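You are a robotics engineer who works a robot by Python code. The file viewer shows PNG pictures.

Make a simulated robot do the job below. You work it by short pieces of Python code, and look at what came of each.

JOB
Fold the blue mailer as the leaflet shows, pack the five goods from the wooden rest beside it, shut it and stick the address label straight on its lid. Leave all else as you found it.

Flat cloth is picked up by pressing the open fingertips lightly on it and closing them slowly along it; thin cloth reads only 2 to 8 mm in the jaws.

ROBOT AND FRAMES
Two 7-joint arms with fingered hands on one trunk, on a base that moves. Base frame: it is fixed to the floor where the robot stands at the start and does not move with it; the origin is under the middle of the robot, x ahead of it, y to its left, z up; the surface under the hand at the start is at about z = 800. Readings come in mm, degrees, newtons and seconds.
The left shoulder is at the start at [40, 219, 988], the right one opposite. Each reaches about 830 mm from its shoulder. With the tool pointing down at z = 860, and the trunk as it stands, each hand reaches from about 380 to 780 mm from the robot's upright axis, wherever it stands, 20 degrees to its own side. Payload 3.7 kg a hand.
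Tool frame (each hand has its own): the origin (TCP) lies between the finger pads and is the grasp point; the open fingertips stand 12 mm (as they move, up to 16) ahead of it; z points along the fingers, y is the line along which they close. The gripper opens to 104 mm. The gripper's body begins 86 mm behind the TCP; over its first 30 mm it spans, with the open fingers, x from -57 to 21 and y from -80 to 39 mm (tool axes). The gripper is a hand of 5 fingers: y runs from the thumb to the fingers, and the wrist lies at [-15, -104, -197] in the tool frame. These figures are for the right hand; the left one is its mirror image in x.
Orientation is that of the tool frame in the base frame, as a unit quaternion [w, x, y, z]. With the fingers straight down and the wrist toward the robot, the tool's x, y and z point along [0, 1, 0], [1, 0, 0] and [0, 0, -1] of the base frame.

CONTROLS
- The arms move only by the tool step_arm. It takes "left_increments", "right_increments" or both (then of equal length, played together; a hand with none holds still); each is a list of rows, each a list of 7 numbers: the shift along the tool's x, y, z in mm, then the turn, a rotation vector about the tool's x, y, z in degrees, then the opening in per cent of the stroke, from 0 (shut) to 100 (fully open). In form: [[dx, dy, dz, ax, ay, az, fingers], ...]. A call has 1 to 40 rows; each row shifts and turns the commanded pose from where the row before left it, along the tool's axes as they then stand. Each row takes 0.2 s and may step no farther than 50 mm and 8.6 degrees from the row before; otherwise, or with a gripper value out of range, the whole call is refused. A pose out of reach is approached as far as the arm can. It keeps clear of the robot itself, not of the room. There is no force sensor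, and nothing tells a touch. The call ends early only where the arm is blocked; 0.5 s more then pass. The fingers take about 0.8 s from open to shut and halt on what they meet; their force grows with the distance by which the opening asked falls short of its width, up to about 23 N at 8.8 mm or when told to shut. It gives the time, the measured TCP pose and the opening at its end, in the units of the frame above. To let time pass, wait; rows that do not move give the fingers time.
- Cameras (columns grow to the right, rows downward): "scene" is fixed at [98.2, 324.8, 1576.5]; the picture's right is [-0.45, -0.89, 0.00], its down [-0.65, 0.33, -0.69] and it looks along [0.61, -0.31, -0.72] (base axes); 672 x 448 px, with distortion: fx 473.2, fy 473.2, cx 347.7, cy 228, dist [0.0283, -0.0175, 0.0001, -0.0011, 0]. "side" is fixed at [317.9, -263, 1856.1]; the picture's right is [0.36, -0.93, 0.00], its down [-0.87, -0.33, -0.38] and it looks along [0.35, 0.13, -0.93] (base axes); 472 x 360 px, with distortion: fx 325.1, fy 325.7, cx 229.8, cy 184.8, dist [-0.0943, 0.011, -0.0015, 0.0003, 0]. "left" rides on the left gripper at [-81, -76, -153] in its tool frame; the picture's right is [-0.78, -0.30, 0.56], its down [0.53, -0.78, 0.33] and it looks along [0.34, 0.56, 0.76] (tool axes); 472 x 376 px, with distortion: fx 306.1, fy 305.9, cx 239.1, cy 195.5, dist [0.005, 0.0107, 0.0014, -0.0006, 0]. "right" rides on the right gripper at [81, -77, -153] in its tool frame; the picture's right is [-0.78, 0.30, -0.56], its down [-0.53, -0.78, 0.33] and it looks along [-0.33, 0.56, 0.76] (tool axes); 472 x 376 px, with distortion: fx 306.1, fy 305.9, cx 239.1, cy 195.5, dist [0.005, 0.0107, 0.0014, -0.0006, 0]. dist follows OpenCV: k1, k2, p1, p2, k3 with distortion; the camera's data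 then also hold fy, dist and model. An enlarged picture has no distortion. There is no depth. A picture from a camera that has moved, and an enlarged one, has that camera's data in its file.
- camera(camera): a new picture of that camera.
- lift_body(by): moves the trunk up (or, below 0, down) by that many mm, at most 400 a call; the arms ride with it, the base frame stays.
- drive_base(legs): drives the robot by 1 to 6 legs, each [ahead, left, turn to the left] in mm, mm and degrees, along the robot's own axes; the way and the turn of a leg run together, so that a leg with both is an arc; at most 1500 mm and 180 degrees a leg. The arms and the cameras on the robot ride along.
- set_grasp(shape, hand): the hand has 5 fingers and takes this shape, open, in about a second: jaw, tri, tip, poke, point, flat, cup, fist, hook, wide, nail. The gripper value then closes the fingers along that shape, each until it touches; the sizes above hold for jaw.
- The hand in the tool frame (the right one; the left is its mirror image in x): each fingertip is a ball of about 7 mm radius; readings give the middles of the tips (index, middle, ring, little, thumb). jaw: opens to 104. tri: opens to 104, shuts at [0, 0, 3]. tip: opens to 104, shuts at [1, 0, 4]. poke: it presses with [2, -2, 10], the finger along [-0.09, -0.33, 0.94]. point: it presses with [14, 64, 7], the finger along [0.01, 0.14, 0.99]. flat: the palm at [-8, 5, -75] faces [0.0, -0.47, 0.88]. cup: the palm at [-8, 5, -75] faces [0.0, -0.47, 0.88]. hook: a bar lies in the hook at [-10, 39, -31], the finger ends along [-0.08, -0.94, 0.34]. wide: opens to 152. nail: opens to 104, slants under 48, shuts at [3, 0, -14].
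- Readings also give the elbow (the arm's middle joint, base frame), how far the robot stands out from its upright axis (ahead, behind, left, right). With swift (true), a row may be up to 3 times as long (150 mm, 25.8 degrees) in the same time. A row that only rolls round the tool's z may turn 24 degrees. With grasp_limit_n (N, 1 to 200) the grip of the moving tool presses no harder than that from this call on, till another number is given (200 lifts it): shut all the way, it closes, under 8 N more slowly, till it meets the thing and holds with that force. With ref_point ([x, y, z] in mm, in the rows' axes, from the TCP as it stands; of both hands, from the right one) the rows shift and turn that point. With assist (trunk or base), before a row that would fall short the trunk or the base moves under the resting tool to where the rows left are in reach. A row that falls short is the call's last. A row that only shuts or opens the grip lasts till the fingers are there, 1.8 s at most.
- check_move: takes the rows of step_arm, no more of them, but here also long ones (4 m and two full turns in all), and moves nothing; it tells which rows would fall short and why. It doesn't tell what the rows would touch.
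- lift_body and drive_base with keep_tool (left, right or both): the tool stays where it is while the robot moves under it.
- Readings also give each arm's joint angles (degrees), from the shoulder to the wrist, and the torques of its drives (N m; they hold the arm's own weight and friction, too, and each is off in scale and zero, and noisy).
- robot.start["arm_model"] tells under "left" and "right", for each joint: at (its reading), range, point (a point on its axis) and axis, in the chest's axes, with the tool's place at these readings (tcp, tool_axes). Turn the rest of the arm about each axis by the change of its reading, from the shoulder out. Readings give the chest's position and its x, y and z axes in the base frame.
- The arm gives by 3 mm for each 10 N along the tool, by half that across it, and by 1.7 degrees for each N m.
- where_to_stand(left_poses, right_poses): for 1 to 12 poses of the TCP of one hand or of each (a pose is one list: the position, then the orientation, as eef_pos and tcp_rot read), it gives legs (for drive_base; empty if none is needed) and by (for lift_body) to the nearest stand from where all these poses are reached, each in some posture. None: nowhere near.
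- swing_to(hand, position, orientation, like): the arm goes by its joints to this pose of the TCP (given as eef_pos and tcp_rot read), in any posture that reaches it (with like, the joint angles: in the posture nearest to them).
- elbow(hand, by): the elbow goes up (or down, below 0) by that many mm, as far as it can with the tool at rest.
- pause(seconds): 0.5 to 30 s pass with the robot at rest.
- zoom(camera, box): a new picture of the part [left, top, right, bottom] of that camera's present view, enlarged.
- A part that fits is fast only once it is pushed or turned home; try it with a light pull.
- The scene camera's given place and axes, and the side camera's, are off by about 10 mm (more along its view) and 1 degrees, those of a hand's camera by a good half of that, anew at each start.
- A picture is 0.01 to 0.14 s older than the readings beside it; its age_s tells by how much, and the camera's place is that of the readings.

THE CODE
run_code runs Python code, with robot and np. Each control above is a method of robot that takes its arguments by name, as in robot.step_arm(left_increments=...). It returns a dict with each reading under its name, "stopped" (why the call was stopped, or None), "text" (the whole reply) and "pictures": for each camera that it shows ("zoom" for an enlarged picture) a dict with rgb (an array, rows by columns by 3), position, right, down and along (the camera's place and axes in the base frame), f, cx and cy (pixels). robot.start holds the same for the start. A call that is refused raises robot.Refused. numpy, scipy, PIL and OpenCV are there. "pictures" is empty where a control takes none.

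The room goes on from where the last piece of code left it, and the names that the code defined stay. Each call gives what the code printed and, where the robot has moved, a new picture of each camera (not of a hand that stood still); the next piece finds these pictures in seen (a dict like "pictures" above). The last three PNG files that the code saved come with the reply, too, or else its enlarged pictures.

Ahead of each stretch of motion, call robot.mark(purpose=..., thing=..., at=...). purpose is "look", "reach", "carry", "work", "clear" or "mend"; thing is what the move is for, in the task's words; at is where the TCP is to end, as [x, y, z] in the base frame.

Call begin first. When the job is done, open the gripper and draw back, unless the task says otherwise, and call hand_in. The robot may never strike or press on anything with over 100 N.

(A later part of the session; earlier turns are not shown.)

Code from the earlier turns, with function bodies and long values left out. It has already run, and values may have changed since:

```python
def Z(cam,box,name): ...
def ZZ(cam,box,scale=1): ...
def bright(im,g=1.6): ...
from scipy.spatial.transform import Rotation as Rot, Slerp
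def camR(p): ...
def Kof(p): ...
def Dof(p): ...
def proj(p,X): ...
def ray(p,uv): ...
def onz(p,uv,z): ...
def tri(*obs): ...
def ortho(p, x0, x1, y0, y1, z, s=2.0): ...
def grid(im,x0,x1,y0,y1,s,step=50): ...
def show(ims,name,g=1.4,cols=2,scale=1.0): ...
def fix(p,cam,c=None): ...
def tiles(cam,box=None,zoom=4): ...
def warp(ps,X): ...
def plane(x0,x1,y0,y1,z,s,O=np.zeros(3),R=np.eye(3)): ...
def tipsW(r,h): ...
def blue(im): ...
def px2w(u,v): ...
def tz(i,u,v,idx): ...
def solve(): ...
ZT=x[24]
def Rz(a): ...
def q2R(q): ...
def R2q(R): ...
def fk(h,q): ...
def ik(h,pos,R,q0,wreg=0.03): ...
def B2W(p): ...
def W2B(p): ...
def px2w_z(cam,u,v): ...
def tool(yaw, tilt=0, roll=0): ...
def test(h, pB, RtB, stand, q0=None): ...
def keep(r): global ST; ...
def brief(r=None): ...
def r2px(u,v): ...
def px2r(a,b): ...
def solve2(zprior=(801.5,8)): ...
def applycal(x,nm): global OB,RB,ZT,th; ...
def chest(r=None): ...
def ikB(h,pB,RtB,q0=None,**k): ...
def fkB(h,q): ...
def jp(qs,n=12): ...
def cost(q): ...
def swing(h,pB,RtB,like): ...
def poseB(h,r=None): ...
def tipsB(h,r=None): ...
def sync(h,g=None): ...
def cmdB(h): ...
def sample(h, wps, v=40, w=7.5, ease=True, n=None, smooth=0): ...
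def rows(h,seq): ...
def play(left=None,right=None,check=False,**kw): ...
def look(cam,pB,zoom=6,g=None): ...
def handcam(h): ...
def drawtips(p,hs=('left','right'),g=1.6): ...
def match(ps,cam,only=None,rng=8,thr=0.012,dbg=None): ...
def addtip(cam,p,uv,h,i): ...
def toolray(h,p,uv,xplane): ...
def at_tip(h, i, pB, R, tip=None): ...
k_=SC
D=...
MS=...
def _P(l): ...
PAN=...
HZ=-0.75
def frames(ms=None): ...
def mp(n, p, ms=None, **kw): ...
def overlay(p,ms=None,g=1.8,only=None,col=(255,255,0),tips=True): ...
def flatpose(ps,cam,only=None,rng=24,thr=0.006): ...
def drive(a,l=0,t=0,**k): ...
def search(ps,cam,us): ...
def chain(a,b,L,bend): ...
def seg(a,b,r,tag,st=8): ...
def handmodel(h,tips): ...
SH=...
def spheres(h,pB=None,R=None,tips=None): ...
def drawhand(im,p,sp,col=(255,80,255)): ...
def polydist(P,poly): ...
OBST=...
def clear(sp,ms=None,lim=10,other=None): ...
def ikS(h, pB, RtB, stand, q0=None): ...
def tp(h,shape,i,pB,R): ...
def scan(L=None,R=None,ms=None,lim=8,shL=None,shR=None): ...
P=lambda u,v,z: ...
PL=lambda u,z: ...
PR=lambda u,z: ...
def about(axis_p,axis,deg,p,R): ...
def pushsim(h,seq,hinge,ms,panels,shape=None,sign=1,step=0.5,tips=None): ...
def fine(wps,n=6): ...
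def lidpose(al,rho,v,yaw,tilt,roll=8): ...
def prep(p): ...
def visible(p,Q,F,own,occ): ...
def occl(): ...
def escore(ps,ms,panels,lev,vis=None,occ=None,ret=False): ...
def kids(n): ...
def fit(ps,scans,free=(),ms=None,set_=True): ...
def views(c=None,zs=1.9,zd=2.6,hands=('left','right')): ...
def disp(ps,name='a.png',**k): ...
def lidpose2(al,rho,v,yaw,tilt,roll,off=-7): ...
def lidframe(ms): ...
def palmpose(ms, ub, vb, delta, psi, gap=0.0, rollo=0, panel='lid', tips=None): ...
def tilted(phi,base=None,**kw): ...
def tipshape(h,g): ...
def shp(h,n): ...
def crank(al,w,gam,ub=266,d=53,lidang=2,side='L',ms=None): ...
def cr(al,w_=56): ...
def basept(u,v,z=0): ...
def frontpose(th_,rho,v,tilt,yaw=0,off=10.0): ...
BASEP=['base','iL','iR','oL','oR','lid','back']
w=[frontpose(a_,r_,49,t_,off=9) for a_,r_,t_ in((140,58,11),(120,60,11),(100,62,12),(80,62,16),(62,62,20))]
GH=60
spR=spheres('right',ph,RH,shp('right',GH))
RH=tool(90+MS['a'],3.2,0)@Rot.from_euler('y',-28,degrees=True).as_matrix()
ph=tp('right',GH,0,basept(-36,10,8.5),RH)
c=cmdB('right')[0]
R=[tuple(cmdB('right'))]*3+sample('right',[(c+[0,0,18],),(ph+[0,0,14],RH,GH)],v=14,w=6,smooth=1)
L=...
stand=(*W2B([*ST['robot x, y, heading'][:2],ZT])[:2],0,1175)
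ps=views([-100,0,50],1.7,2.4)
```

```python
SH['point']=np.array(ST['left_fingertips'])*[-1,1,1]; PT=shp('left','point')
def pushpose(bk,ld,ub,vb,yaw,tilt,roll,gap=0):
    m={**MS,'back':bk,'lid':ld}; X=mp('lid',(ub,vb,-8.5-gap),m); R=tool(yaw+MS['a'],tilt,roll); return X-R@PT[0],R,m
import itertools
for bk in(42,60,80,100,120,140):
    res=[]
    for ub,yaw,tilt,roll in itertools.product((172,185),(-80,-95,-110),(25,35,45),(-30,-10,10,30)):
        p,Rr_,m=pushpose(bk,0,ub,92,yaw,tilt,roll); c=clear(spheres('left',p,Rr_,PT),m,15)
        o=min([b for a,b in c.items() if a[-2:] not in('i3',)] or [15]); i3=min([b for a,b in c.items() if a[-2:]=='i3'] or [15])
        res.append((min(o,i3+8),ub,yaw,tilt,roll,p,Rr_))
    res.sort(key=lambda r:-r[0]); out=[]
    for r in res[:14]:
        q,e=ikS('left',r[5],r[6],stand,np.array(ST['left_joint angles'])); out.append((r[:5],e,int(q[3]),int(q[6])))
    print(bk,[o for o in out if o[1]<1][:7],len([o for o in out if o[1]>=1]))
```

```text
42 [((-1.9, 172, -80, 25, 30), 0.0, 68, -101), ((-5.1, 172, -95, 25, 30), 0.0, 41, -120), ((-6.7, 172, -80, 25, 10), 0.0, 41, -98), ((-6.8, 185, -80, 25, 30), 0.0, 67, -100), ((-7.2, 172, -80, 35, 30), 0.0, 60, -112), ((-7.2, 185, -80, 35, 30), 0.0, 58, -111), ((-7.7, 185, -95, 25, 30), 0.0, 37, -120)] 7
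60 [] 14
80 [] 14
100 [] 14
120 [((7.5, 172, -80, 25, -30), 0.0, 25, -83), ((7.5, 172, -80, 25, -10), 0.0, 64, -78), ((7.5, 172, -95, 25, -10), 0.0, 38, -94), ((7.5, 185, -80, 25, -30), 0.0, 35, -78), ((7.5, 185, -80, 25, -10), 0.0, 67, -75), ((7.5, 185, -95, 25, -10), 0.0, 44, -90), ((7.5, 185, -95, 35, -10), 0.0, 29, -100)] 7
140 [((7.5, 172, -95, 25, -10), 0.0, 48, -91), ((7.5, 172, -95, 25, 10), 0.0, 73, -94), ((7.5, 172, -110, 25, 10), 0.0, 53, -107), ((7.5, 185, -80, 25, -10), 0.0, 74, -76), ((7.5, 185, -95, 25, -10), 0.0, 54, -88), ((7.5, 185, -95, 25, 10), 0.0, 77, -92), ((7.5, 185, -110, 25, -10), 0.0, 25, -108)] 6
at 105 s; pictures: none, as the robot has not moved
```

```python
def mind(sp,ms,skip=(),panels=None,obst=True):
    P,r,t=sp; keepm=np.array([x not in skip for x in t]); P=P[keepm]; r=r[keepm]; t=[x for x,k in zip(t,keepm) if k]; best=(99,'')
    F=frames(ms)
    for n in panels or F:
        d=polydist((P-F[n][1])@F[n][0],PAN[n][2])-r; i=d.argmin()
        if d[i]<best[0]: best=(float(d[i]),n+':'+t[i])
    if obst:
        for n,bx in OBST.items():
            lo=np.array([b[0] for b in bx]);hi=np.array([b[1] for b in bx]); d=np.linalg.norm(np.maximum(0,np.maximum(lo-P,P-hi)),axis=1)-r; i=d.argmin()
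            if d[i]<best[0]: best=(float(d[i]),n+':'+t[i])
    return best
def wdist(h,p,R,st=None):
    st=st or stand; sg=1 if h=='left' else -1; sh=np.array([st[0],st[1],st[3]-ZT])+Rz(np.radians(st[2]))@[38,219*sg,0]
    return np.linalg.norm(p+R@[15*sg,-104,-197]-sh)
from scipy.optimize import differential_evolution
sol={}
for bk in(42,60,80,100,120,140):
    def cost(x):
        p,Rr_,m=pushpose(bk,0,*x); d=mind(spheres('left',p,Rr_,PT),m,('i3',),('lid','wL','bL','back','oL','iL'))[0]
        return -min(d,6)+0.3*max(0,wdist('left',p,Rr_)-585)+0.03*(x[0]-165)+0.01*abs(x[4]-10)+0.01*abs(x[2]+90)+0.05*(x[1]-90)
    s=differential_evolution(cost,[(160,260),(85,98),(-130,-50),(5,55),(-40,70)],popsize=7,maxiter=22,seed=1,polish=False); sol[bk]=s.x
    p,Rr_,m=pushpose(bk,0,*s.x); print(bk,s.x.round(0),mind(spheres('left',p,Rr_,PT),m,('i3',)),round(wdist('left',p,Rr_)),ikS('left',p,Rr_,stand,np.array(ST['left_joint angles'])))
```

```text
42 [160.  85. -75.  19.  41.] (0.6436860919973064, 'lid:i2') 470 (array([ 30.,  36., -39.,  87.,  85., -32., -86.]), 0.0)
60 [161.  85. -80.  20.  57.] (0.6129355403211925, 'lid:i2') 445 (array([  20.,   36.,  -33.,   94.,   93.,  -23., -107.]), 0.0)
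80 [161.  86. -63.  44.  60.] (-32.65132432513916, 'fL:wrist') 432 (array([  -5.,    5.,   -4.,   98.,  108.,  -24., -140.]), 0.0)
100 [161.  87. -89.   5. -14.] (5.990121231879666, 'lid:i2') 582 (array([ 67.,  21., -58.,  43., 102., -95., -76.]), 0.0)
120 [160.  85. -93.  12.   6.] (6.054145476185418, 'lid:i2') 516 (array([ 52.,  35., -49.,  73., 103., -79., -81.]), 0.0)
140 [161.  85. -90.  20.  10.] (6.744697647546083, 'wL:t3') 493 (array([ 40.,  40., -43.,  80., 108., -71., -87.]), 0.0)
at 105 s; pictures: none, as the robot has not moved
```

```python
def ev(bk,x,ld=0):
    p,Rr_,m=pushpose(bk,ld,*x); sp=spheres('left',p,Rr_,PT); P,r,t=sp; isI=np.array([a in('i2','i3') for a in t])
    o=mind(sp,m,('i2','i3'),('lid','wL','bL','back','oL','iL','fL')); i=mind((P[isI],r[isI],[a for a in t if a in('i2','i3')]),m,(),('lid','wL','bL','back'),False)
    return p,Rr_,o,i
for bk in(42,55,70,85,100):
    def cost(x):
        p,Rr_,o,i=ev(bk,x); return -min(o[0],7)+max(0,-i[0])*2+0.3*max(0,wdist('left',p,Rr_)-590)+0.02*(x[0]-165)+0.015*abs(x[4]-5)+0.01*abs(x[2]+90)+0.2*max(0,x[1]-92)+0.1*x[5]
    s=differential_evolution(cost,[(160,260),(85,100),(-125,-60),(0,50),(-40,45),(0,14)],popsize=9,maxiter=35,seed=2,polish=False); sol[bk]=s.x
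    p,Rr_,o,i=ev(bk,s.x); print(bk,s.x.round(0),o,i,round(wdist('left',p,Rr_)),ikS('left',p,Rr_,stand,np.array(ST['left_joint angles'])))
```

```text
42 [161.  91. -61.  15.  36.   5.] (7.076302461039717, 'back:t3') (-4.553511476069331, 'lid:i3') 436 (array([ 24.,  30., -30.,  97.,  49., -42., -53.]), 0.0)
55 [198. 100. -60.  40. -10.  14.] (2.9681638760757885, 'wL:i1') (-0.08642476060109594, 'wL:i2') 598 (array([ 52.,  20., -35.,  31., 121., -76., -93.]), 0.0)
70 [187.  95. -61.  33. -19.  13.] (7.114698677559268, 'wL:i1') (5.215419322321541, 'wL:i2') 589 (array([ 53.,  23., -40.,  39., 118., -80., -80.]), 0.0)
85 [160.  89. -89.   6.  -6.   7.] (7.033550536562846, 'lid:i1') (6.535613631853437, 'lid:i2') 587 (array([ 67.,  19., -56.,  40., 100., -90., -82.]), 0.0)
100 [161.  92. -90.   6.  -3.   1.] (7.327706531088779, 'wL:t3') (0.0018417631105798193, 'lid:i3') 550 (array([ 61.,  28., -54.,  59., 100., -87., -77.]), 0.0)
at 105 s; pictures: none, as the robot has not moved
```

```python
st2=(-471,5,0,1175)
for bk in(42,55,70,85):
    def cost(x):
        p,Rr_,o,i=ev(bk,x); return -min(o[0],7)+max(0,-i[0])*3+0.3*max(0,wdist('left',p,Rr_,st2)-590)+0.02*(x[0]-165)+0.015*abs(x[4]+5)+0.01*abs(x[2]+85)+0.2*max(0,x[1]-92)+0.1*x[5]
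    s=differential_evolution(cost,[(160,260),(85,100),(-125,-55),(0,55),(-40,20),(0,14)],popsize=9,maxiter=40,seed=3,polish=False); sol[bk]=s.x
    p,Rr_,o,i=ev(bk,s.x); print(bk,s.x.round(0),o,i,round(wdist('left',p,Rr_,st2)),(p+Rr_@[15,-104,-197]).round(0),ikS('left',p,Rr_,st2,np.array(ST['left_joint angles'])))
qs=[look('right',tipsB('left')[0]+[0,30,10],4),look('scene',tipsB('left')[0]+[0,40,10],5),look('side',tipsB('left')[0]+[0,40,10],6)]
show([drawhand(bright(q['rgb'],1.8).copy(),q,spheres('left')) for q in qs],'a.png',g=1)
```

```text
42 [199. 100. -57.  37. -24.  14.] (6.447178447830616, 'bL:t2') (1.8816166132131134, 'wL:i2') 590 [ 75. 334.  93.] (array([ 47.,  22., -38.,  37., 122., -81., -83.]), 0.0)
55 [184.  92. -56.  27. -39.   9.] (7.054049403530076, 'wL:i1') (4.335187942220216, 'lid:i2') 590 [ 88. 326. 115.] (array([ 50.,  23., -43.,  38., 121., -89., -67.]), 0.0)
70 [160.  92. -78.   9. -31.   3.] (7.015633867529896, 'wL:t3') (2.8786690900429512, 'lid:i3') 589 [126. 274. 195.] (array([ 62.,  21., -57.,  39., 109., -99., -66.]), 0.0)
85 [161.  92. -93.  25. -13.   1.] (7.107836253206216, 'bL:t2') (0.07290743505832609, 'lid:i3') 579 [106. 293. 173.] (array([ 56.,  24., -51.,  45., 115., -98., -89.]), 0.0)
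at 105 s; pictures: a.png
```

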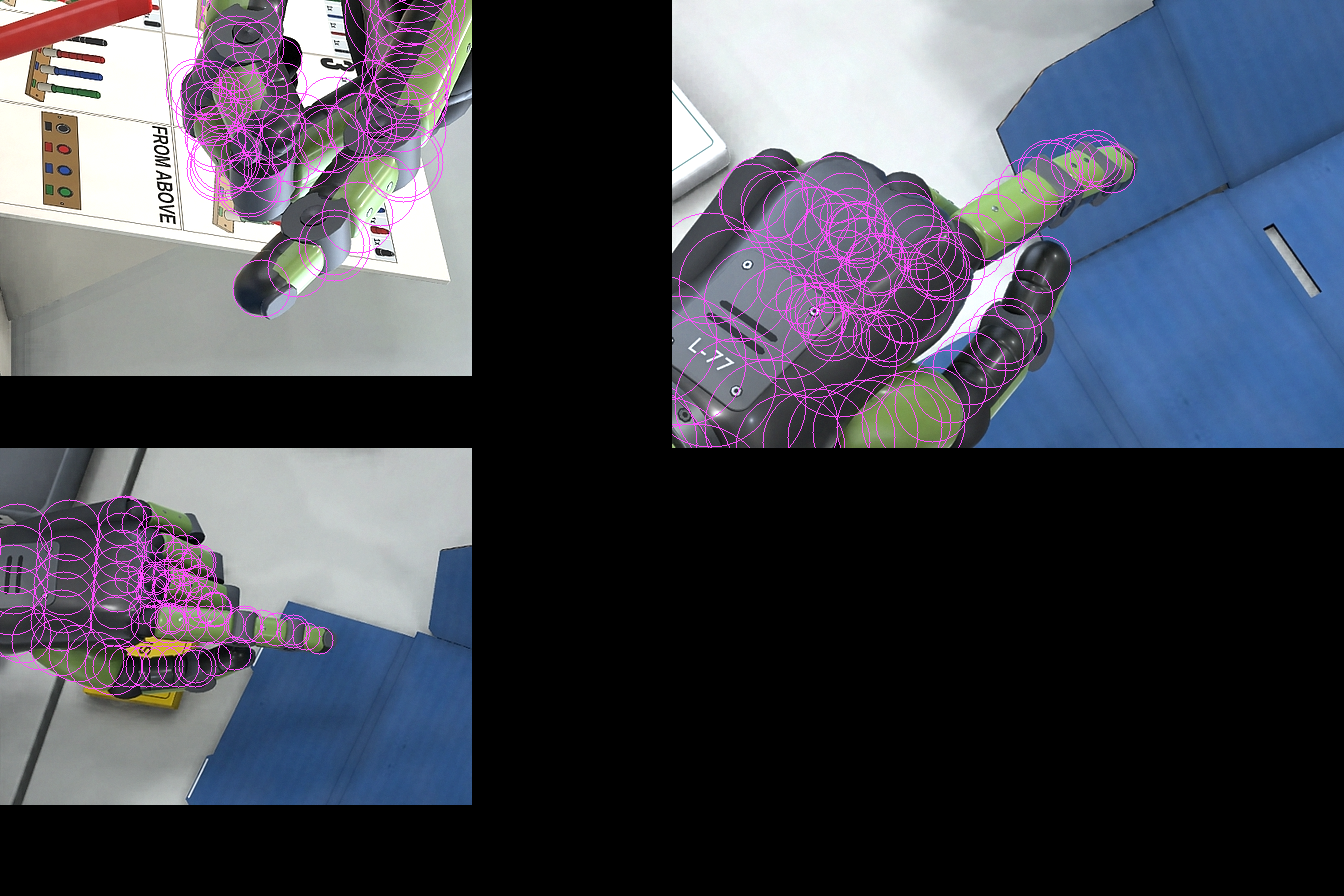

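```python
wl0=MS['wL']; MS['wL']=62
prev=None
for bk in(42,55,70,85):
    def cost(x):
        p,Rr_,o,i=ev(bk,x); return -min(o[0],6)+max(0,-i[0])*3+0.3*max(0,wdist('left',p,Rr_)-595)+0.02*(x[0]-165)+0.02*abs(x[4]+5)+0.02*abs(x[2]+80)+0.5*max(0,x[1]-93)+0.2*x[5]
    s=differential_evolution(cost,[(160,240),(85,98),(-115,-50),(5,50),(-35,20),(0,12)],popsize=9,maxiter=35,seed=3,polish=False); sol[bk]=s.x
    p,Rr_,o,i=ev(bk,s.x); print(bk,s.x.round(0),o,i,round(wdist('left',p,Rr_)),(p+Rr_@[15,-104,-197]).round(0),ikS('left',p,Rr_,stand,np.array(ST['left_joint angles'])))
MS['wL']=wl0
```

```text
42 [160.  92. -51.  16.  20.   4.] (6.2246009793053005, 'bL:m1') (-4.758331178346551, 'lid:i2') 443 [-102.  243.  185.] (array([ 28.,  31., -31.,  95.,  53., -48., -39.]), 0.0)
55 [193.  98. -51.  32. -25.  11.] (6.251141169447507, 'wL:i1') (0.049363568357605914, 'lid:i2') 595 [ 30. 332. 132.] (array([ 53.,  21., -40.,  34., 118., -76., -76.]), 0.0)
70 [193.  93. -54.  34. -29.   6.] (6.010743452096786, 'wL:t3') (0.88859826930309, 'lid:i2') 592 [ 27. 335. 135.] (array([ 52.,  22., -39.,  36., 121., -83., -74.]), 0.0)
85 [160.  92. -80.   6. -18.   1.] (6.006386934055499, 'lid:i1') (0.009832351512402582, 'lid:i3') 591 [ 70. 270. 240.] (array([ 67.,  20., -56.,  37., 103., -93., -72.]), 0.0)
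at 105 s; pictures: none, as the robot has not moved
```

```python
pp=[(40,197,112,-54,36,-18,16),(44,197,100,-54,36,-20,13),(56,194,95,-54,34,-24,8),(70,190,92,-56,32,-25,3),(85,178,91,-68,22,-18,0),(100,166,90,-84,12,-8,0),(115,162,89,-90,13,2,0),(130,162,88,-90,17,8,0),(143,162,88,-90,20,10,0)]
def PP(a,ld=0): p,Rr_,m=pushpose(a[0],ld,*a[1:]); return (p,Rr_,100)
wp=[PP(a) for a in pp]; fs=fine(wp,4); res=pushsim('left',fs,'back',MS,['wL','lid'],tips=PT)
print(clear(spheres('left',*wp[0][:2],PT),None,10))
for k in range(3,len(fs),4):
    m,tag=res[k]; sp=spheres('left',fs[k][0],fs[k][1],PT)
    print(m['back'],tag,round(wdist('left',*fs[k][:2])),{a:b for a,b in clear(sp,m,6,spR).items() if ':i' not in a})
pre=wp[0][0]+[5,45,22]
L=sample('left',[(cmdB('left')[0]+[70,10,5],),(pre,wp[0][1]),wp[0]],v=25,smooth=1)
R=sample('right',[(ph+[0,0,-8],RH,GH)],v=6)
scan(L,R,shR='jaw'); play(L+sample('left',wp,v=40,w=8)[0:0],R,check=True)
```

```text
{'bL:t1': 2.6, 'bL:t2': 3.1, 'bL:t3': 7.2}
44.5 wL:i2[209, 112, -10] 620 {'bL:t1': 2.1, 'bL:t2': 1.5}
57.5 lid:i2[209, 113, -9] 602 {'wL:t3': 5.4}
71.5 wL:i2[212, 111, -9] 579 {'wL:t2': 3.7, 'wL:t3': -0.1}
85.5 wL:t3[188, 128, -10] 563 {'wL:t2': 6.0, 'wL:t3': -0.1}
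100.5 lid:i3[166, 90, -9] 555 {}
115.5 lid:i3[162, 89, -9] 525 {}
130.5 lid:i3[162, 88, -9] 499 {}
143.5 lid:i3[162, 88, -9] 492 {}
11 rows {'R base:i3': (-7.0, 4), 'R base:t3': (-8.5, 4), 'R table:t3': (-7.0, 4), 'R base:i2': (4.6, 4), 'R base:m3': (1.1, 4), 'R base:t2': (4.2, 4), 'R front:t1': (7.5, 4), 'L bL:t1': (2.6, 10), 'L bL:t2': (3.1, 10), 'L bL:t3': (7.2, 10)}
left hand would fall short: row 8, 9 (row 8: the arm is stretched; short by 8.0 mm and 1.0 degrees; the last pose is in reach with the trunk moved by -50.0 mm; with assist the robot looks for a place from which the rows are in reach)
left fingertips at the last pose, as now bent (base frame): [[611.0, 66.0, 860.0], [589.0, 156.0, 848.0], [600.0, 169.0, 849.0], [609.0, 175.0, 848.0], [587.0, 101.0, 860.0]]
right fingertips at the last pose, as now bent (base frame): [[394.0, -47.0, 803.0], [409.0, -47.0, 811.0], [421.0, -46.0, 822.0], [429.0, -44.0, 840.0], [401.0, -124.0, 802.0]]
at 105 s; pictures: scene, side
```

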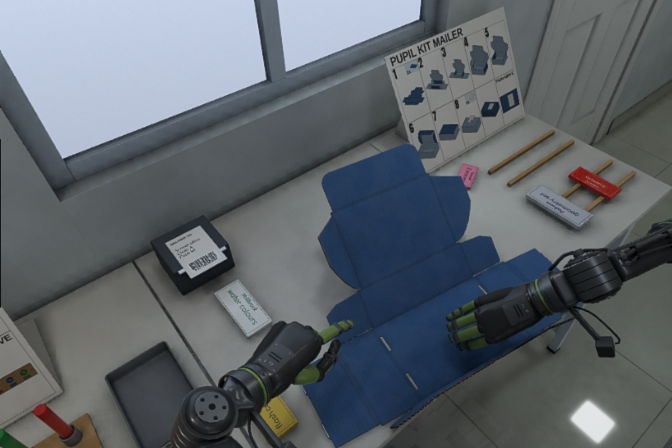

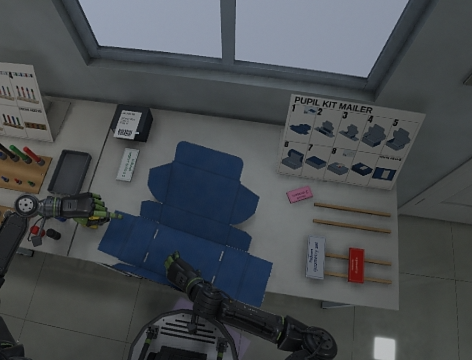

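```python
drive(40,keep_tool='right'); sync('left'); sync('right')
stand=(*W2B([*ST['robot x, y, heading'][:2],ZT])[:2],0,1175)
L=sample('left',[(cmdB('left')[0]+[45,10,0],),(pre,wp[0][1]),wp[0]],v=25,smooth=1)
R=sample('right',[(ph+[0,0,-8],RH,GH)],v=6)
scan(L,None); play(L,R); brief(); print(tipsB('right')[[0,1,4]],tipsB('left')[[0,4]])
ps=views([-40,40,50],1.9,2.6); fit(ps,{},free=('u','v','a','back','lid','wL','bL')); disp(ps)
```

```text
base B [-504.9    6.8    0. ] -0.463422385857891
10 rows {'L bL:t1': (1.0, 9), 'L bL:t2': (2.4, 9), 'L bL:t3': (6.6, 9)}
left at [ 66.4 138.3  11.3] err [ 0.   0.9 -1.8] ang [ 0.2 -0.   0.1] gap 0.3
right at [-161.1  -16.9   13.9] err [-1.7  1.3  9.1] ang [-0.2 -0.5  0.3] gap 64.5
left B [ 66.4 138.3  11.3] gap 0.3 point q [46.0, 24.0, -35.0, 40.0, 119.0, -74.0, -84.0] tq [15.94, 2.04, 2.09, 3.76, 1.32, -0.57, 0.12]
right B [-161.1  -16.9   13.9] gap 64.5 jaw q [34.0, 40.0, -76.0, 131.0, 15.0, -58.0, -1.0] tq [4.7, 2.71, -0.39, -0.33, 0.94, -0.81, 0.38]
t 109.6 base [55.8, -129.6, 11.1] chest [62.3, -132.4, 1175.5]
[[-159.5   22.5    8.3]
 [-143.6   18.2   18. ]
 [-165.   -56.6    9.7]] [[ 76.1  88.9  51.6]
 [ 62.2 128.5  54.5]]
{'u': -123.0, 'v': np.float64(5.4), 'a': -9.3, 'back': 42.0, 'lid': 0.2, 'wL': 41.0, 'bL': 1.0}
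at 110 s; pictures: scene, right, left, side, a.png
```

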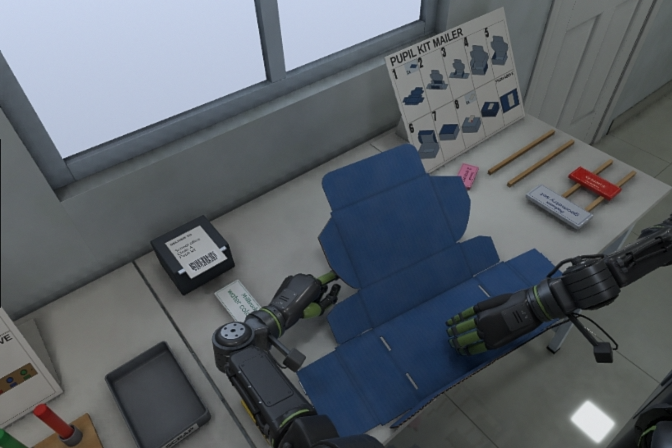

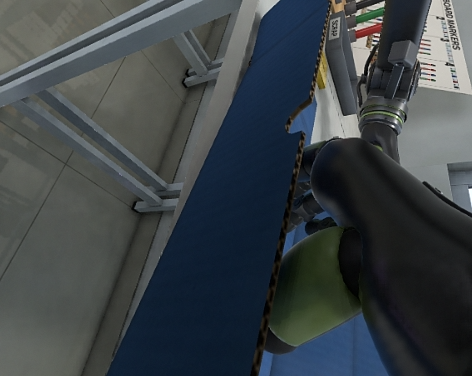

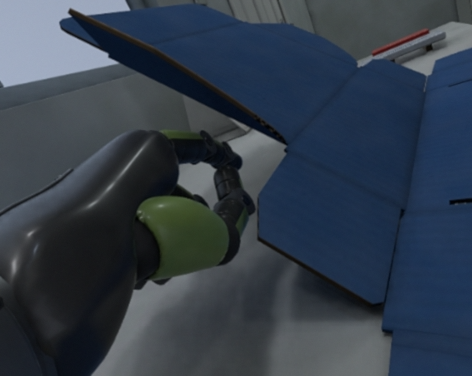

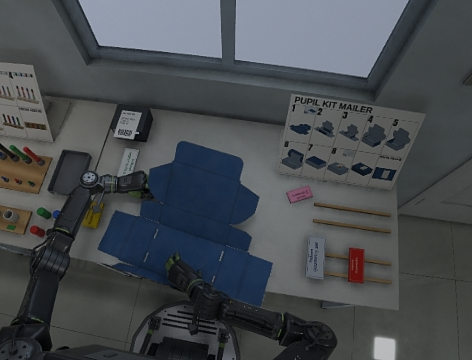

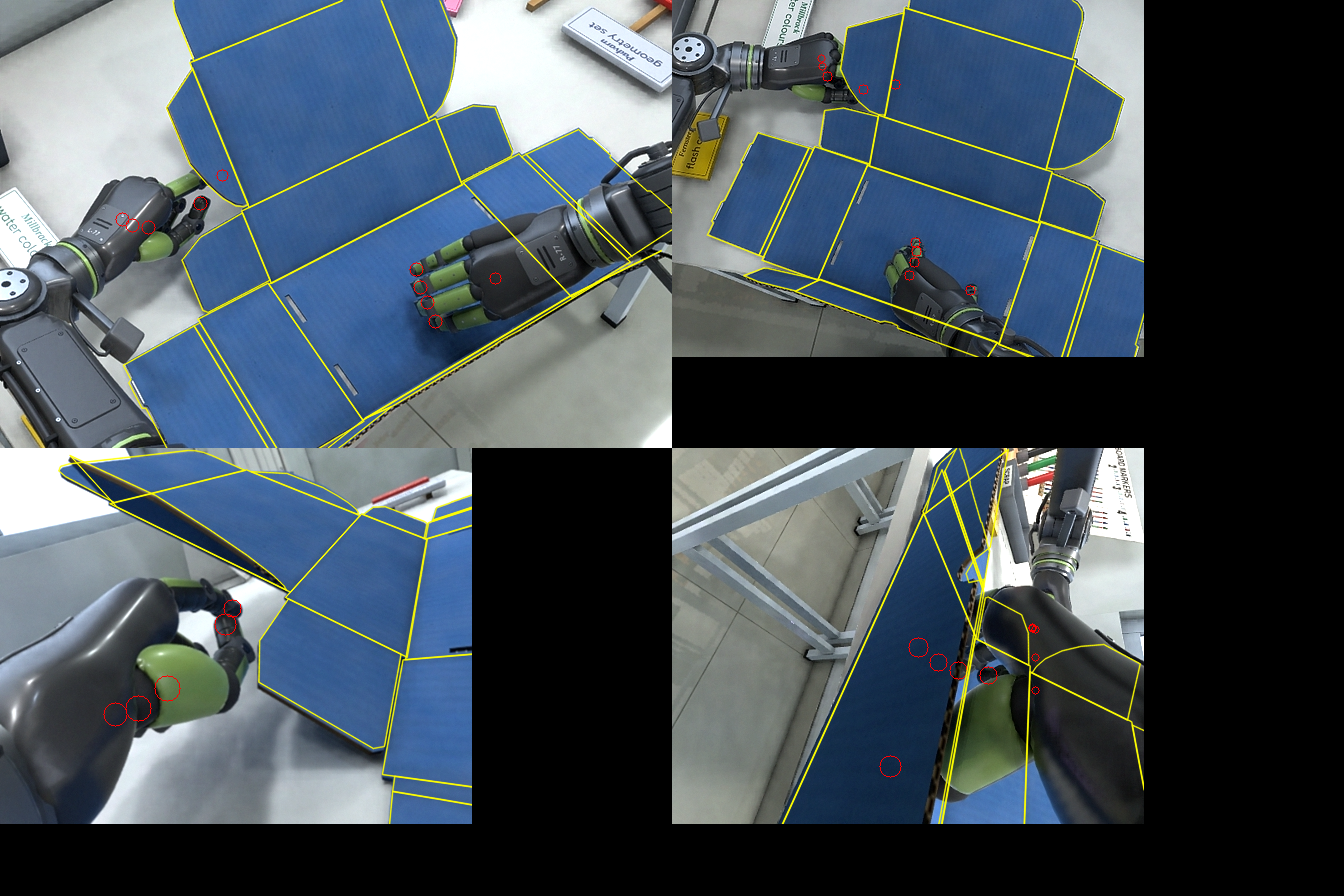

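```python
robot.mark(purpose='work',thing='blue mailer, back wall (fold up and crease)',at=B2W(wp[-1][0]).tolist())
pp=[(40,197,112,-54,36,-18,16),(44,197,97,-54,36,-20,13),(56,194,91,-54,34,-24,8),(70,190,89,-56,32,-25,3),(85,178,88,-68,22,-18,0),(98,166,87,-84,12,-8,0)]
wp=[PP(a) for a in pp]
play(sample('left',wp[1:],v=14,w=5,smooth=1),None); brief(); print(tipsB('right')[[0,1,4]],tipsB('left')[[0,4]],ST['left_fingertips'])
MS.update(back=95,lid=3)
ps=views([-70,20,90],1.7,2.4); fit(ps,{'back':(75,110,['back','bL','bR']),'lid':(-10,25,['lid','tuck','wR']),'wL':(25,80)},free=('u','v','a','bL')); disp(ps)
def inpanel(n,X): R_,t_=frames()[n]; return ((X-t_)@R_).round(1)
print(inpanel('lid',tipsB('left')[[0,4]]))
```

```text
left at [-15.7 143.6  69.2] err [ 1.8  1.  -0.1] ang [ 0.2  0.1 -0. ] gap 0.3
left B [-15.7 143.6  69.2] gap 0.3 point q [53.0, 35.0, -50.0, 73.0, 105.0, -83.0, -67.0] tq [14.15, 2.58, 3.23, 2.24, 0.91, -0.56, 0.09]
right B [-159.2  -17.9   12.7] gap 60.8 jaw q [35.0, 40.0, -76.0, 131.0, 15.0, -58.0, -2.0] tq [4.01, 2.04, -1.04, 0.54, 1.32, -0.55, 0.58]
t 112.9 base [55.8, -129.6, 11.1] chest [62.7, -132.4, 1175.4]
[[-157.    21.9    7. ]
 [-141.7   17.2   16.4]
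 [-164.2  -56.4    8.7]] [[-31.9  82.6  85.1]
 [-30.3 120.2 104. ]] [[-12.9, 63.8, -1.1], [10.2, -7.1, -57.3], [25.1, -11.0, -63.2], [36.7, -8.9, -67.0], [-17.2, 30.8, -27.0]]
{'back': 102.0, 'lid': -6.5, 'wL': 39.2, 'u': -120.9, 'v': np.float64(4.9), 'a': -9.3, 'bL': -1.5}
[[165.4  91.1 -13.8]
 [184.7 128.5 -11.1]]
at 113 s; pictures: scene, right, left, side, a.png
```

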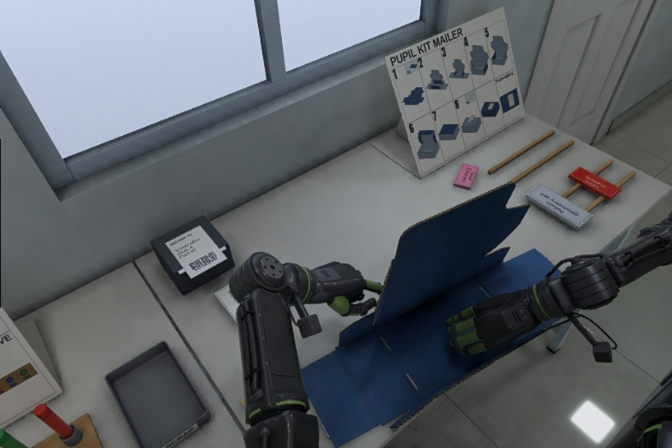

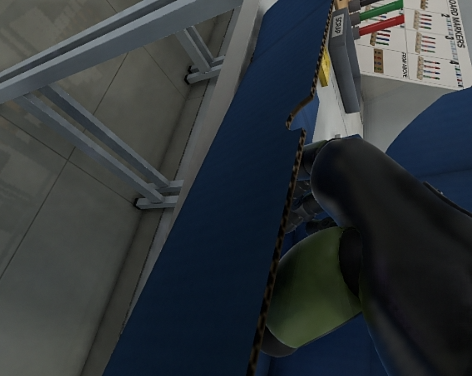

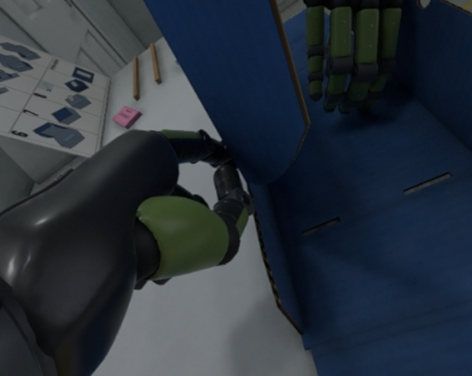

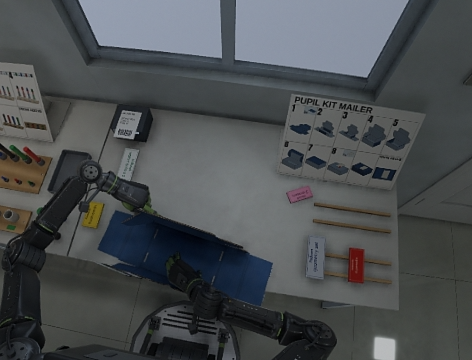

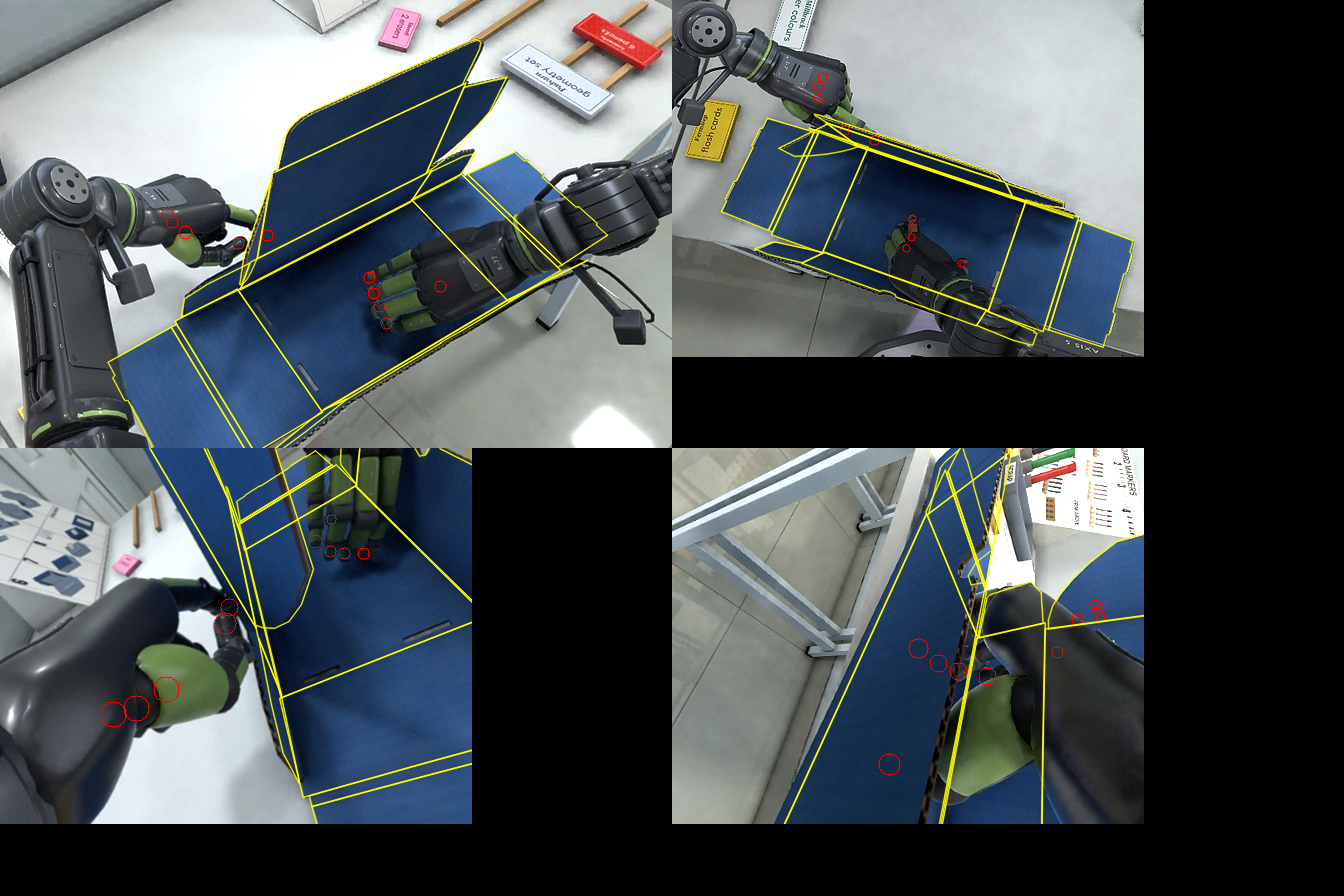

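```python
def fit2(ps,k1,r1,k2,r2,pan,st=2):
    occ=occl(); ps=[p if 'G' in p else prep(p) for p in ps]; best=None
    for a in np.arange(r1[0],r1[1]+.1,st):
        _,V=escore(ps,{**MS,k1:a,k2:np.mean(r2)},pan,1,occ=occ,ret=True)
        for b in np.arange(r2[0],r2[1]+.1,st):
            s_=escore(ps,{**MS,k1:a,k2:b},pan,1,V)
            if best is None or s_>best[0]: best=(s_,a,b)
    MS[k1],MS[k2]=float(best[1]),float(best[2])
LIDP=['back','bL','bR','lid','tuck','wR','wL']
fit2(ps,'back',(88,104),'lid',(-8,10),LIDP); fit(ps,{},free=('back','lid','u','v','a','wL'))
wp=[PP(a) for a in [(112,162,87,-90,13,2,0),(128,161,87,-90,17,8,0)]]
play(sample('left',wp,v=11,w=5,smooth=1),None); brief(); print(tipsB('right')[[0,1,4]],tipsB('left')[[0,4]],ST['left_fingertips'])
ps=views([-120,20,90],1.6,2.3); fit(ps,{'u':(-140,-118,['base','iL','iR','oL','oR','front']),'a':(-11,-2,['base','iL','iR','oL','oR','front'])},free=('v',))
fit2(ps,'back',(110,132),'lid',(-12,10),LIDP); fit(ps,{},free=('back','lid','wL','bL','bR')); disp(ps); print(inpanel('lid',tipsB('left')[[0,4]]))
```

```text
{'back': 100.0, 'lid': -4.0, 'u': -121.2, 'v': np.float64(4.8), 'a': -9.3, 'wL': 41.0}
left at [-48.9 147.7  49.6] err [-0.6  2.  -0.1] ang [-0.3  0.1 -0.1] gap 95.9
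left B [-48.9 147.7  49.6] gap 95.9 point q [40.0, 45.0, -45.0, 89.0, 107.0, -70.0, -79.0] tq [10.9, 5.02, 3.57, 2.63, 0.69, -0.33, 0.12]
right B [-159.2  -18.    12.5] gap 60.6 jaw q [35.0, 40.0, -76.0, 131.0, 15.0, -58.0, -2.0] tq [3.26, 2.16, -1.05, 1.01, 1.3, -0.42, 0.66]
t 114.6 base [55.8, -129.6, 11.1] chest [62.2, -132.2, 1175.7]
[[-156.1   19.8    7.5]
 [-141.7   17.1   16.1]
 [-164.3  -56.5    8.6]] [[-71.8  91.5  66.4]
 [-73.  129.2  82.1]] [[-13.5, 61.5, -0.3], [10.2, -7.1, -57.3], [25.1, -11.0, -63.2], [36.7, -8.9, -67.0], [-17.2, 30.8, -27.0]]
{'u': -122.0, 'a': -9.3, 'v': np.float64(4.8)}
{'back': 129.5, 'lid': -3.8, 'wL': 40.2, 'bL': 0.5, 'bR': -4.0}
[[159.2  93.7  -9.7]
 [176.1 130.7 -13. ]]
at 115 s; pictures: scene, left, side, a.png
```

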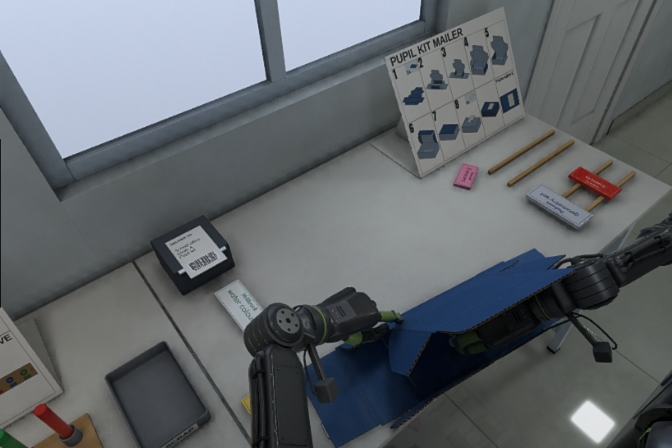

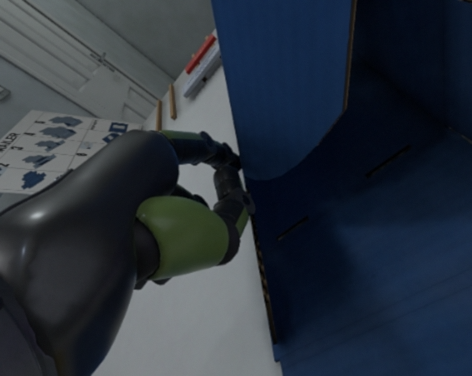

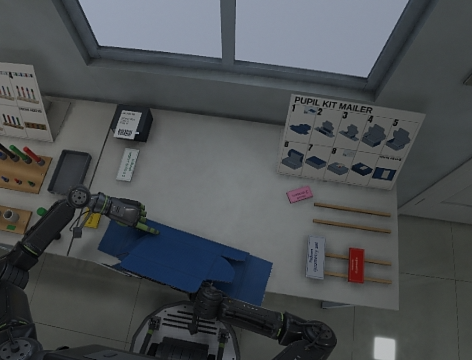

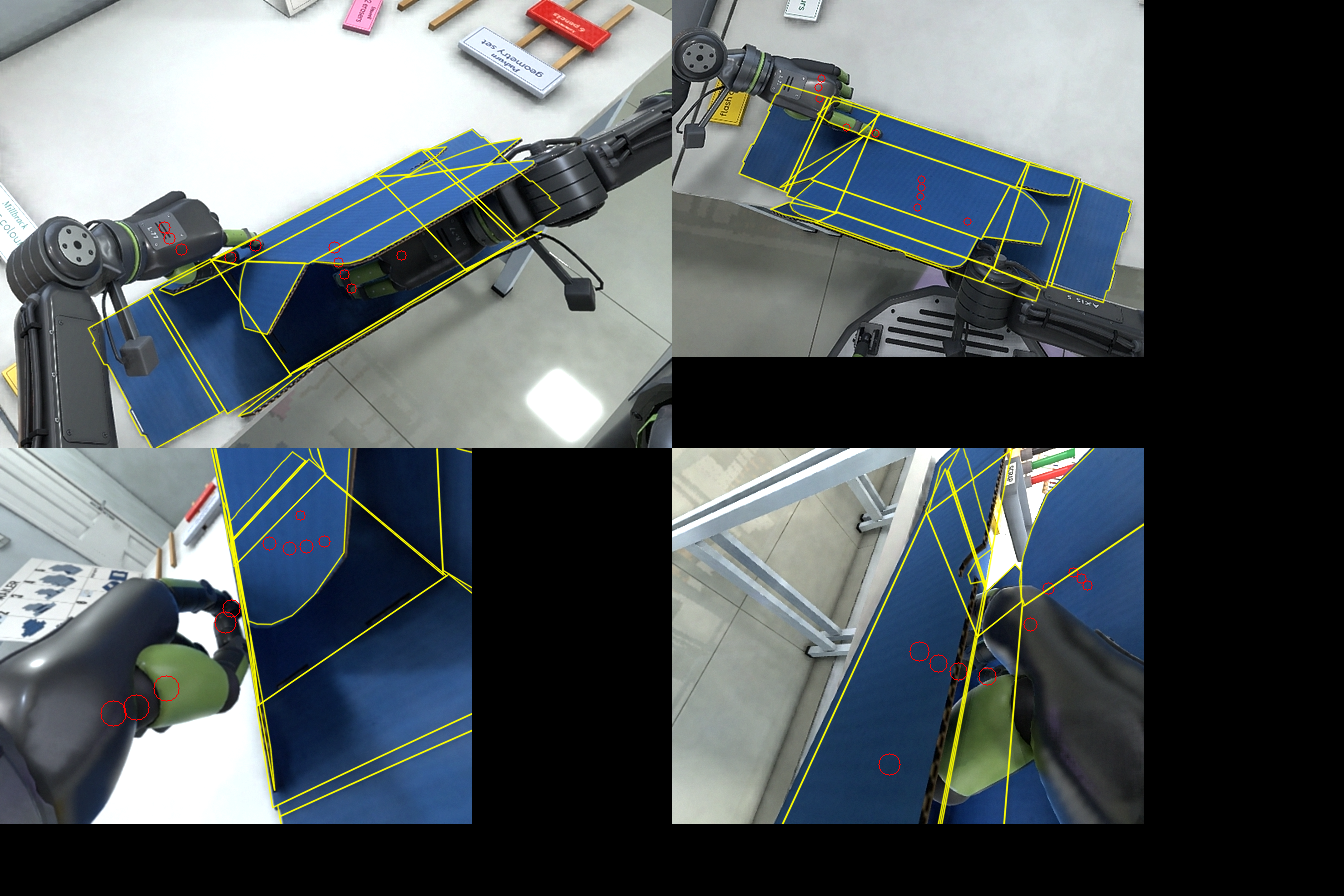

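```python
import inspect, time
print(MS); print(D)
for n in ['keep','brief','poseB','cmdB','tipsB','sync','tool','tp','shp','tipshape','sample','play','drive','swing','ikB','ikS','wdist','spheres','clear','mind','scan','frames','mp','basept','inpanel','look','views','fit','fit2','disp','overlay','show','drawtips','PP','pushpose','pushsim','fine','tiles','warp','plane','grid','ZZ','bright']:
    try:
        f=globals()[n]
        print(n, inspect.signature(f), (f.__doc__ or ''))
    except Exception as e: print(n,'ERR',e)
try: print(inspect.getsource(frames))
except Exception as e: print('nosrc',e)
brief()
```

```text
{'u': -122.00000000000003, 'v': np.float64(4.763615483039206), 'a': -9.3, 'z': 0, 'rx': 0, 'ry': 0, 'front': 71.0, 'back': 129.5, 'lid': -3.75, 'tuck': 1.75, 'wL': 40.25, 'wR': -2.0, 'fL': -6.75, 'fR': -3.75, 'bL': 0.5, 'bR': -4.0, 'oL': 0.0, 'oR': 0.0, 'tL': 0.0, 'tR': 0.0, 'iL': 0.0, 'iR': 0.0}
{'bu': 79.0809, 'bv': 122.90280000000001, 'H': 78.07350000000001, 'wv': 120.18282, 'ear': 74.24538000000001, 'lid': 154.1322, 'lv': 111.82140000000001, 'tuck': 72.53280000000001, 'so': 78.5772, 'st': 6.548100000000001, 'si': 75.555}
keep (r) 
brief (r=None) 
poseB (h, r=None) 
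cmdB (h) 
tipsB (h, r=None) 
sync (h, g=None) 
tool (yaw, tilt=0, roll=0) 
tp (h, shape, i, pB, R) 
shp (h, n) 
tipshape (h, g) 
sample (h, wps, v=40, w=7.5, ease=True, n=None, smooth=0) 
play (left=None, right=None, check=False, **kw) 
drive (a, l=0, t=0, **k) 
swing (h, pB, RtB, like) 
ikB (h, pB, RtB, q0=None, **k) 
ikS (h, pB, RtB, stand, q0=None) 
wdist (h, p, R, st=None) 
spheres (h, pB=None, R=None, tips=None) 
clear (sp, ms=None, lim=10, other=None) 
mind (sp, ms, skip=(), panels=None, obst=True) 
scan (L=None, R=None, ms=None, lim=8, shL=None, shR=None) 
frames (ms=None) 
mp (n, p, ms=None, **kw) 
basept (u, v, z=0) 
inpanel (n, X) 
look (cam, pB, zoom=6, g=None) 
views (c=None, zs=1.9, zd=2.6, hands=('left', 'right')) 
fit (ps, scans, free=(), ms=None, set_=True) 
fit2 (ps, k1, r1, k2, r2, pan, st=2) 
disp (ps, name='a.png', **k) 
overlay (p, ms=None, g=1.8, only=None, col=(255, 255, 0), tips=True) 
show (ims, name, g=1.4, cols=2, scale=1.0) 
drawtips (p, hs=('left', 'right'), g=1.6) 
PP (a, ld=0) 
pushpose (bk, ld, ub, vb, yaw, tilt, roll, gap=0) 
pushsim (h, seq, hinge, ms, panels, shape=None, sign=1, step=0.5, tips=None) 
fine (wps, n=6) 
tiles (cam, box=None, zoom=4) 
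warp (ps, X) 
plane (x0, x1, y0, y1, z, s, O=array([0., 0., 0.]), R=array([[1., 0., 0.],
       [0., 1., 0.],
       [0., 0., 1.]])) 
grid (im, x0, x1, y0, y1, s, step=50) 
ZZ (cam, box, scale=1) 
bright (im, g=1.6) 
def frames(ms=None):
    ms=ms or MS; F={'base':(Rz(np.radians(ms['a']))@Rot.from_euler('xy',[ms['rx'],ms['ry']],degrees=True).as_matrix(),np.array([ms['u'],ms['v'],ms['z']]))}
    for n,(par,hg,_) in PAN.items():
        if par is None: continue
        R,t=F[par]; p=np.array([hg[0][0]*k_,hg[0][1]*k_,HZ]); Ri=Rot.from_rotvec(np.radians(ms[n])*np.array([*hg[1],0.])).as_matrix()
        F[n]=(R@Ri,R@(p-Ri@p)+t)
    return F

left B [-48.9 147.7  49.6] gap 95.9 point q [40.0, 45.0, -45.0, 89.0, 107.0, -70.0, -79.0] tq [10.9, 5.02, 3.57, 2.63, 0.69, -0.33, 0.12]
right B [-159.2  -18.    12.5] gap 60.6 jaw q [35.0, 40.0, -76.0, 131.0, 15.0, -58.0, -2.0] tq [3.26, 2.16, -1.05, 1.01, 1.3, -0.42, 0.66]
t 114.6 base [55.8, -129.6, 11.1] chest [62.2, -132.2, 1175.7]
at 115 s; pictures: none, as the robot has not moved
```

```python
for k,v in PAN.items(): print(k,v)
print(OBST, k_, HZ, stand)
print(LIDP,BASEP)
print(PT)
ps=views()
disp(ps)
```

```text
base (None, None, array([[ -79.1, -122.9,    0. ],
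       [ -79.1,  122.9,    0. ],
       [  79.1,  122.9,    0. ],
       [  79.1, -122.9,    0. ]]))
front ('base', ((-78.5, 0), (0, 1)), array([[ -79.1, -120.2,    0. ],
       [-157.2, -120.2,    0. ],
       [-157.2,  -11.1,    0. ],
       [-149.1,   -8.1,    0. ],
       [-146.1,    0. ,    0. ],
       [-149.1,    8.1,    0. ],
       [-157.2,   11.1,    0. ],
       [-157.2,  120.2,    0. ],
       [ -79.1,  120.2,    0. ]]))
back ('base', ((78.5, 0), (0, -1)), array([[  79.1, -120.2,    0. ],
       [ 156.7, -120.2,    0. ],
       [ 156.7,  120.2,    0. ],
       [  79.1,  120.2,    0. ]]))
lid ('back', ((155.5, 0), (0, -1)), array([[ 156.7, -111.8,    0. ],
       [ 310.8, -111.8,    0. ],
       [ 310.8,  111.8,    0. ],
       [ 156.7,  111.8,    0. ]]))
tuck ('lid', ((308.5, 0), (0, -1)), array([[ 310.8, -107.3,    0. ],
       [ 361.7, -107.3,    0. ],
       [ 372.7, -104.4,    0. ],
       [ 380.4,  -96.7,    0. ],
       [ 383.3,  -85.6,    0. ],
       [ 383.3,   85.6,    0. ],
       [ 380.4,   96.7,    0. ],
       [ 372.7,  104.4,    0. ],
       [ 361.7,  107.3,    0. ],
       [ 310.8,  107.3,    0. ]]))
wL ('lid', ((0, 111), (1, 0)), array([[159.7, 111.8,   0. ],
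       [160.7, 120.9,   0. ],
       [166.2, 134. ,   0. ],
       [180.3, 151.1,   0. ],
       [199.5, 166.2,   0. ],
       [224.7, 180.6,   0. ],
       [280.6, 180.6,   0. ],
       [304.2, 111.8,   0. ]]))
fL ('front', ((0, 119.3), (1, 0)), array([[ -82.6,  120.2,    0. ],
       [ -82.6,  190.4,    0. ],
       [ -86.6,  194.4,    0. ],
       [-139.5,  194.4,    0. ],
       [-151.6,  169.2,    0. ],
       [-155.1,  120.2,    0. ]]))
bL ('back', ((0, 119.3), (1, 0)), array([[ 82.6, 120.2,   0. ],
       [ 82.6, 190.4,   0. ],
       [ 86.6, 194.4,   0. ],
       [139. , 194.4,   0. ],
       [151.1, 169.2,   0. ],
       [154.6, 120.2,   0. ]]))
oL ('base', ((0, 122), (1, 0)), array([[-80.4, 122.9,   0. ],
       [-80.4, 201.5,   0. ],
       [ 80.4, 201.5,   0. ],
       [ 80.4, 122.9,   0. ]]))
tL ('oL', ((0, 200), (1, 0)), array([[-76.1, 201.5,   0. ],
       [-76.1, 208. ,   0. ],
       [ 76.1, 208. ,   0. ],
       [ 76.1, 201.5,   0. ]]))
iL ('tL', ((0, 206.5), (1, 0)), array([[-76.1, 208. ,   0. ],
       [-73.5, 283.6,   0. ],
       [-57.4, 283.6,   0. ],
       [-55.4, 286.6,   0. ],
       [-28.2, 286.6,   0. ],
       [-26.2, 283.6,   0. ],
       [ 26.2, 283.6,   0. ],
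       [ 28.2, 286.6,   0. ],
       [ 55.4, 286.6,   0. ],
       [ 57.4, 283.6,   0. ],
       [ 73.5, 283.6,   0. ],
       [ 76.1, 208. ,   0. ]]))
wR ('lid', ((0, -111), (-1, 0)), array([[ 159.7, -111.8,    0. ],
       [ 160.7, -120.9,    0. ],
       [ 166.2, -134. ,    0. ],
       [ 180.3, -151.1,    0. ],
       [ 199.5, -166.2,    0. ],
       [ 224.7, -180.6,    0. ],
       [ 280.6, -180.6,    0. ],
       [ 304.2, -111.8,    0. ]]))
fR ('front', ((0, -119.3), (-1, 0)), array([[ -82.6, -120.2,    0. ],
       [ -82.6, -190.4,    0. ],
       [ -86.6, -194.4,    0. ],
       [-139.5, -194.4,    0. ],
       [-151.6, -169.2,    0. ],
       [-155.1, -120.2,    0. ]]))
bR ('back', ((0, -119.3), (-1, 0)), array([[  82.6, -120.2,    0. ],
       [  82.6, -190.4,    0. ],
       [  86.6, -194.4,    0. ],
       [ 139. , -194.4,    0. ],
       [ 151.1, -169.2,    0. ],
       [ 154.6, -120.2,    0. ]]))
oR ('base', ((0, -122), (-1, 0)), array([[ -80.4, -122.9,    0. ],
       [ -80.4, -201.5,    0. ],
       [  80.4, -201.5,    0. ],
       [  80.4, -122.9,    0. ]]))
tR ('oR', ((0, -200), (-1, 0)), array([[ -76.1, -201.5,    0. ],
       [ -76.1, -208. ,    0. ],
       [  76.1, -208. ,    0. ],
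       [  76.1, -201.5,    0. ]]))
iR ('tR', ((0, -206.5), (-1, 0)), array([[ -76.1, -208. ,    0. ],
       [ -73.5, -283.6,    0. ],
       [ -57.4, -283.6,    0. ],
       [ -55.4, -286.6,    0. ],
       [ -28.2, -286.6,    0. ],
       [ -26.2, -283.6,    0. ],
       [  26.2, -283.6,    0. ],
       [  28.2, -286.6,    0. ],
       [  55.4, -286.6,    0. ],
       [  57.4, -283.6,    0. ],
       [  73.5, -283.6,    0. ],
       [  76.1, -208. ,    0. ]]))
{'table': ((-187.5, 425), (-760, 1000), (-40, -1.5)), 'disp': ((272, 400), (230, 348), (0, 74)), 'water': ((105, 238), (244, 304), (0, 20)), 'flash': ((-81, 11), (312, 368), (0, 15)), 'eras': ((110, 195), (-420, -305), (0, 20)), 'geo': ((-130, 20), (-480, -410), (0, 35)), 'wall': ((425, 500), (-900, 900), (0, 900)), 'leaf': ((222, 420), (-700, -260), (0, 40)), 'leaf2': ((250, 420), (-700, -260), (0, 110)), 'leaf3': ((285, 420), (-700, -260), (0, 270))} 1.0074 -0.75 (np.float64(-504.8846421945903), np.float64(6.7957335138542145), 0, 1175)
['back', 'bL', 'bR', 'lid', 'tuck', 'wR', 'wL'] ['base', 'iL', 'iR', 'oL', 'oR', 'lid', 'back']
[[-14.2  66.6  -1.4]
 [  9.2  -8.2 -52.3]
 [ 24.9 -10.5 -59.8]
 [ 36.1  -9.5 -61.2]
 [-18.9  33.3 -26.9]]
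at 115 s; pictures: a.png
```

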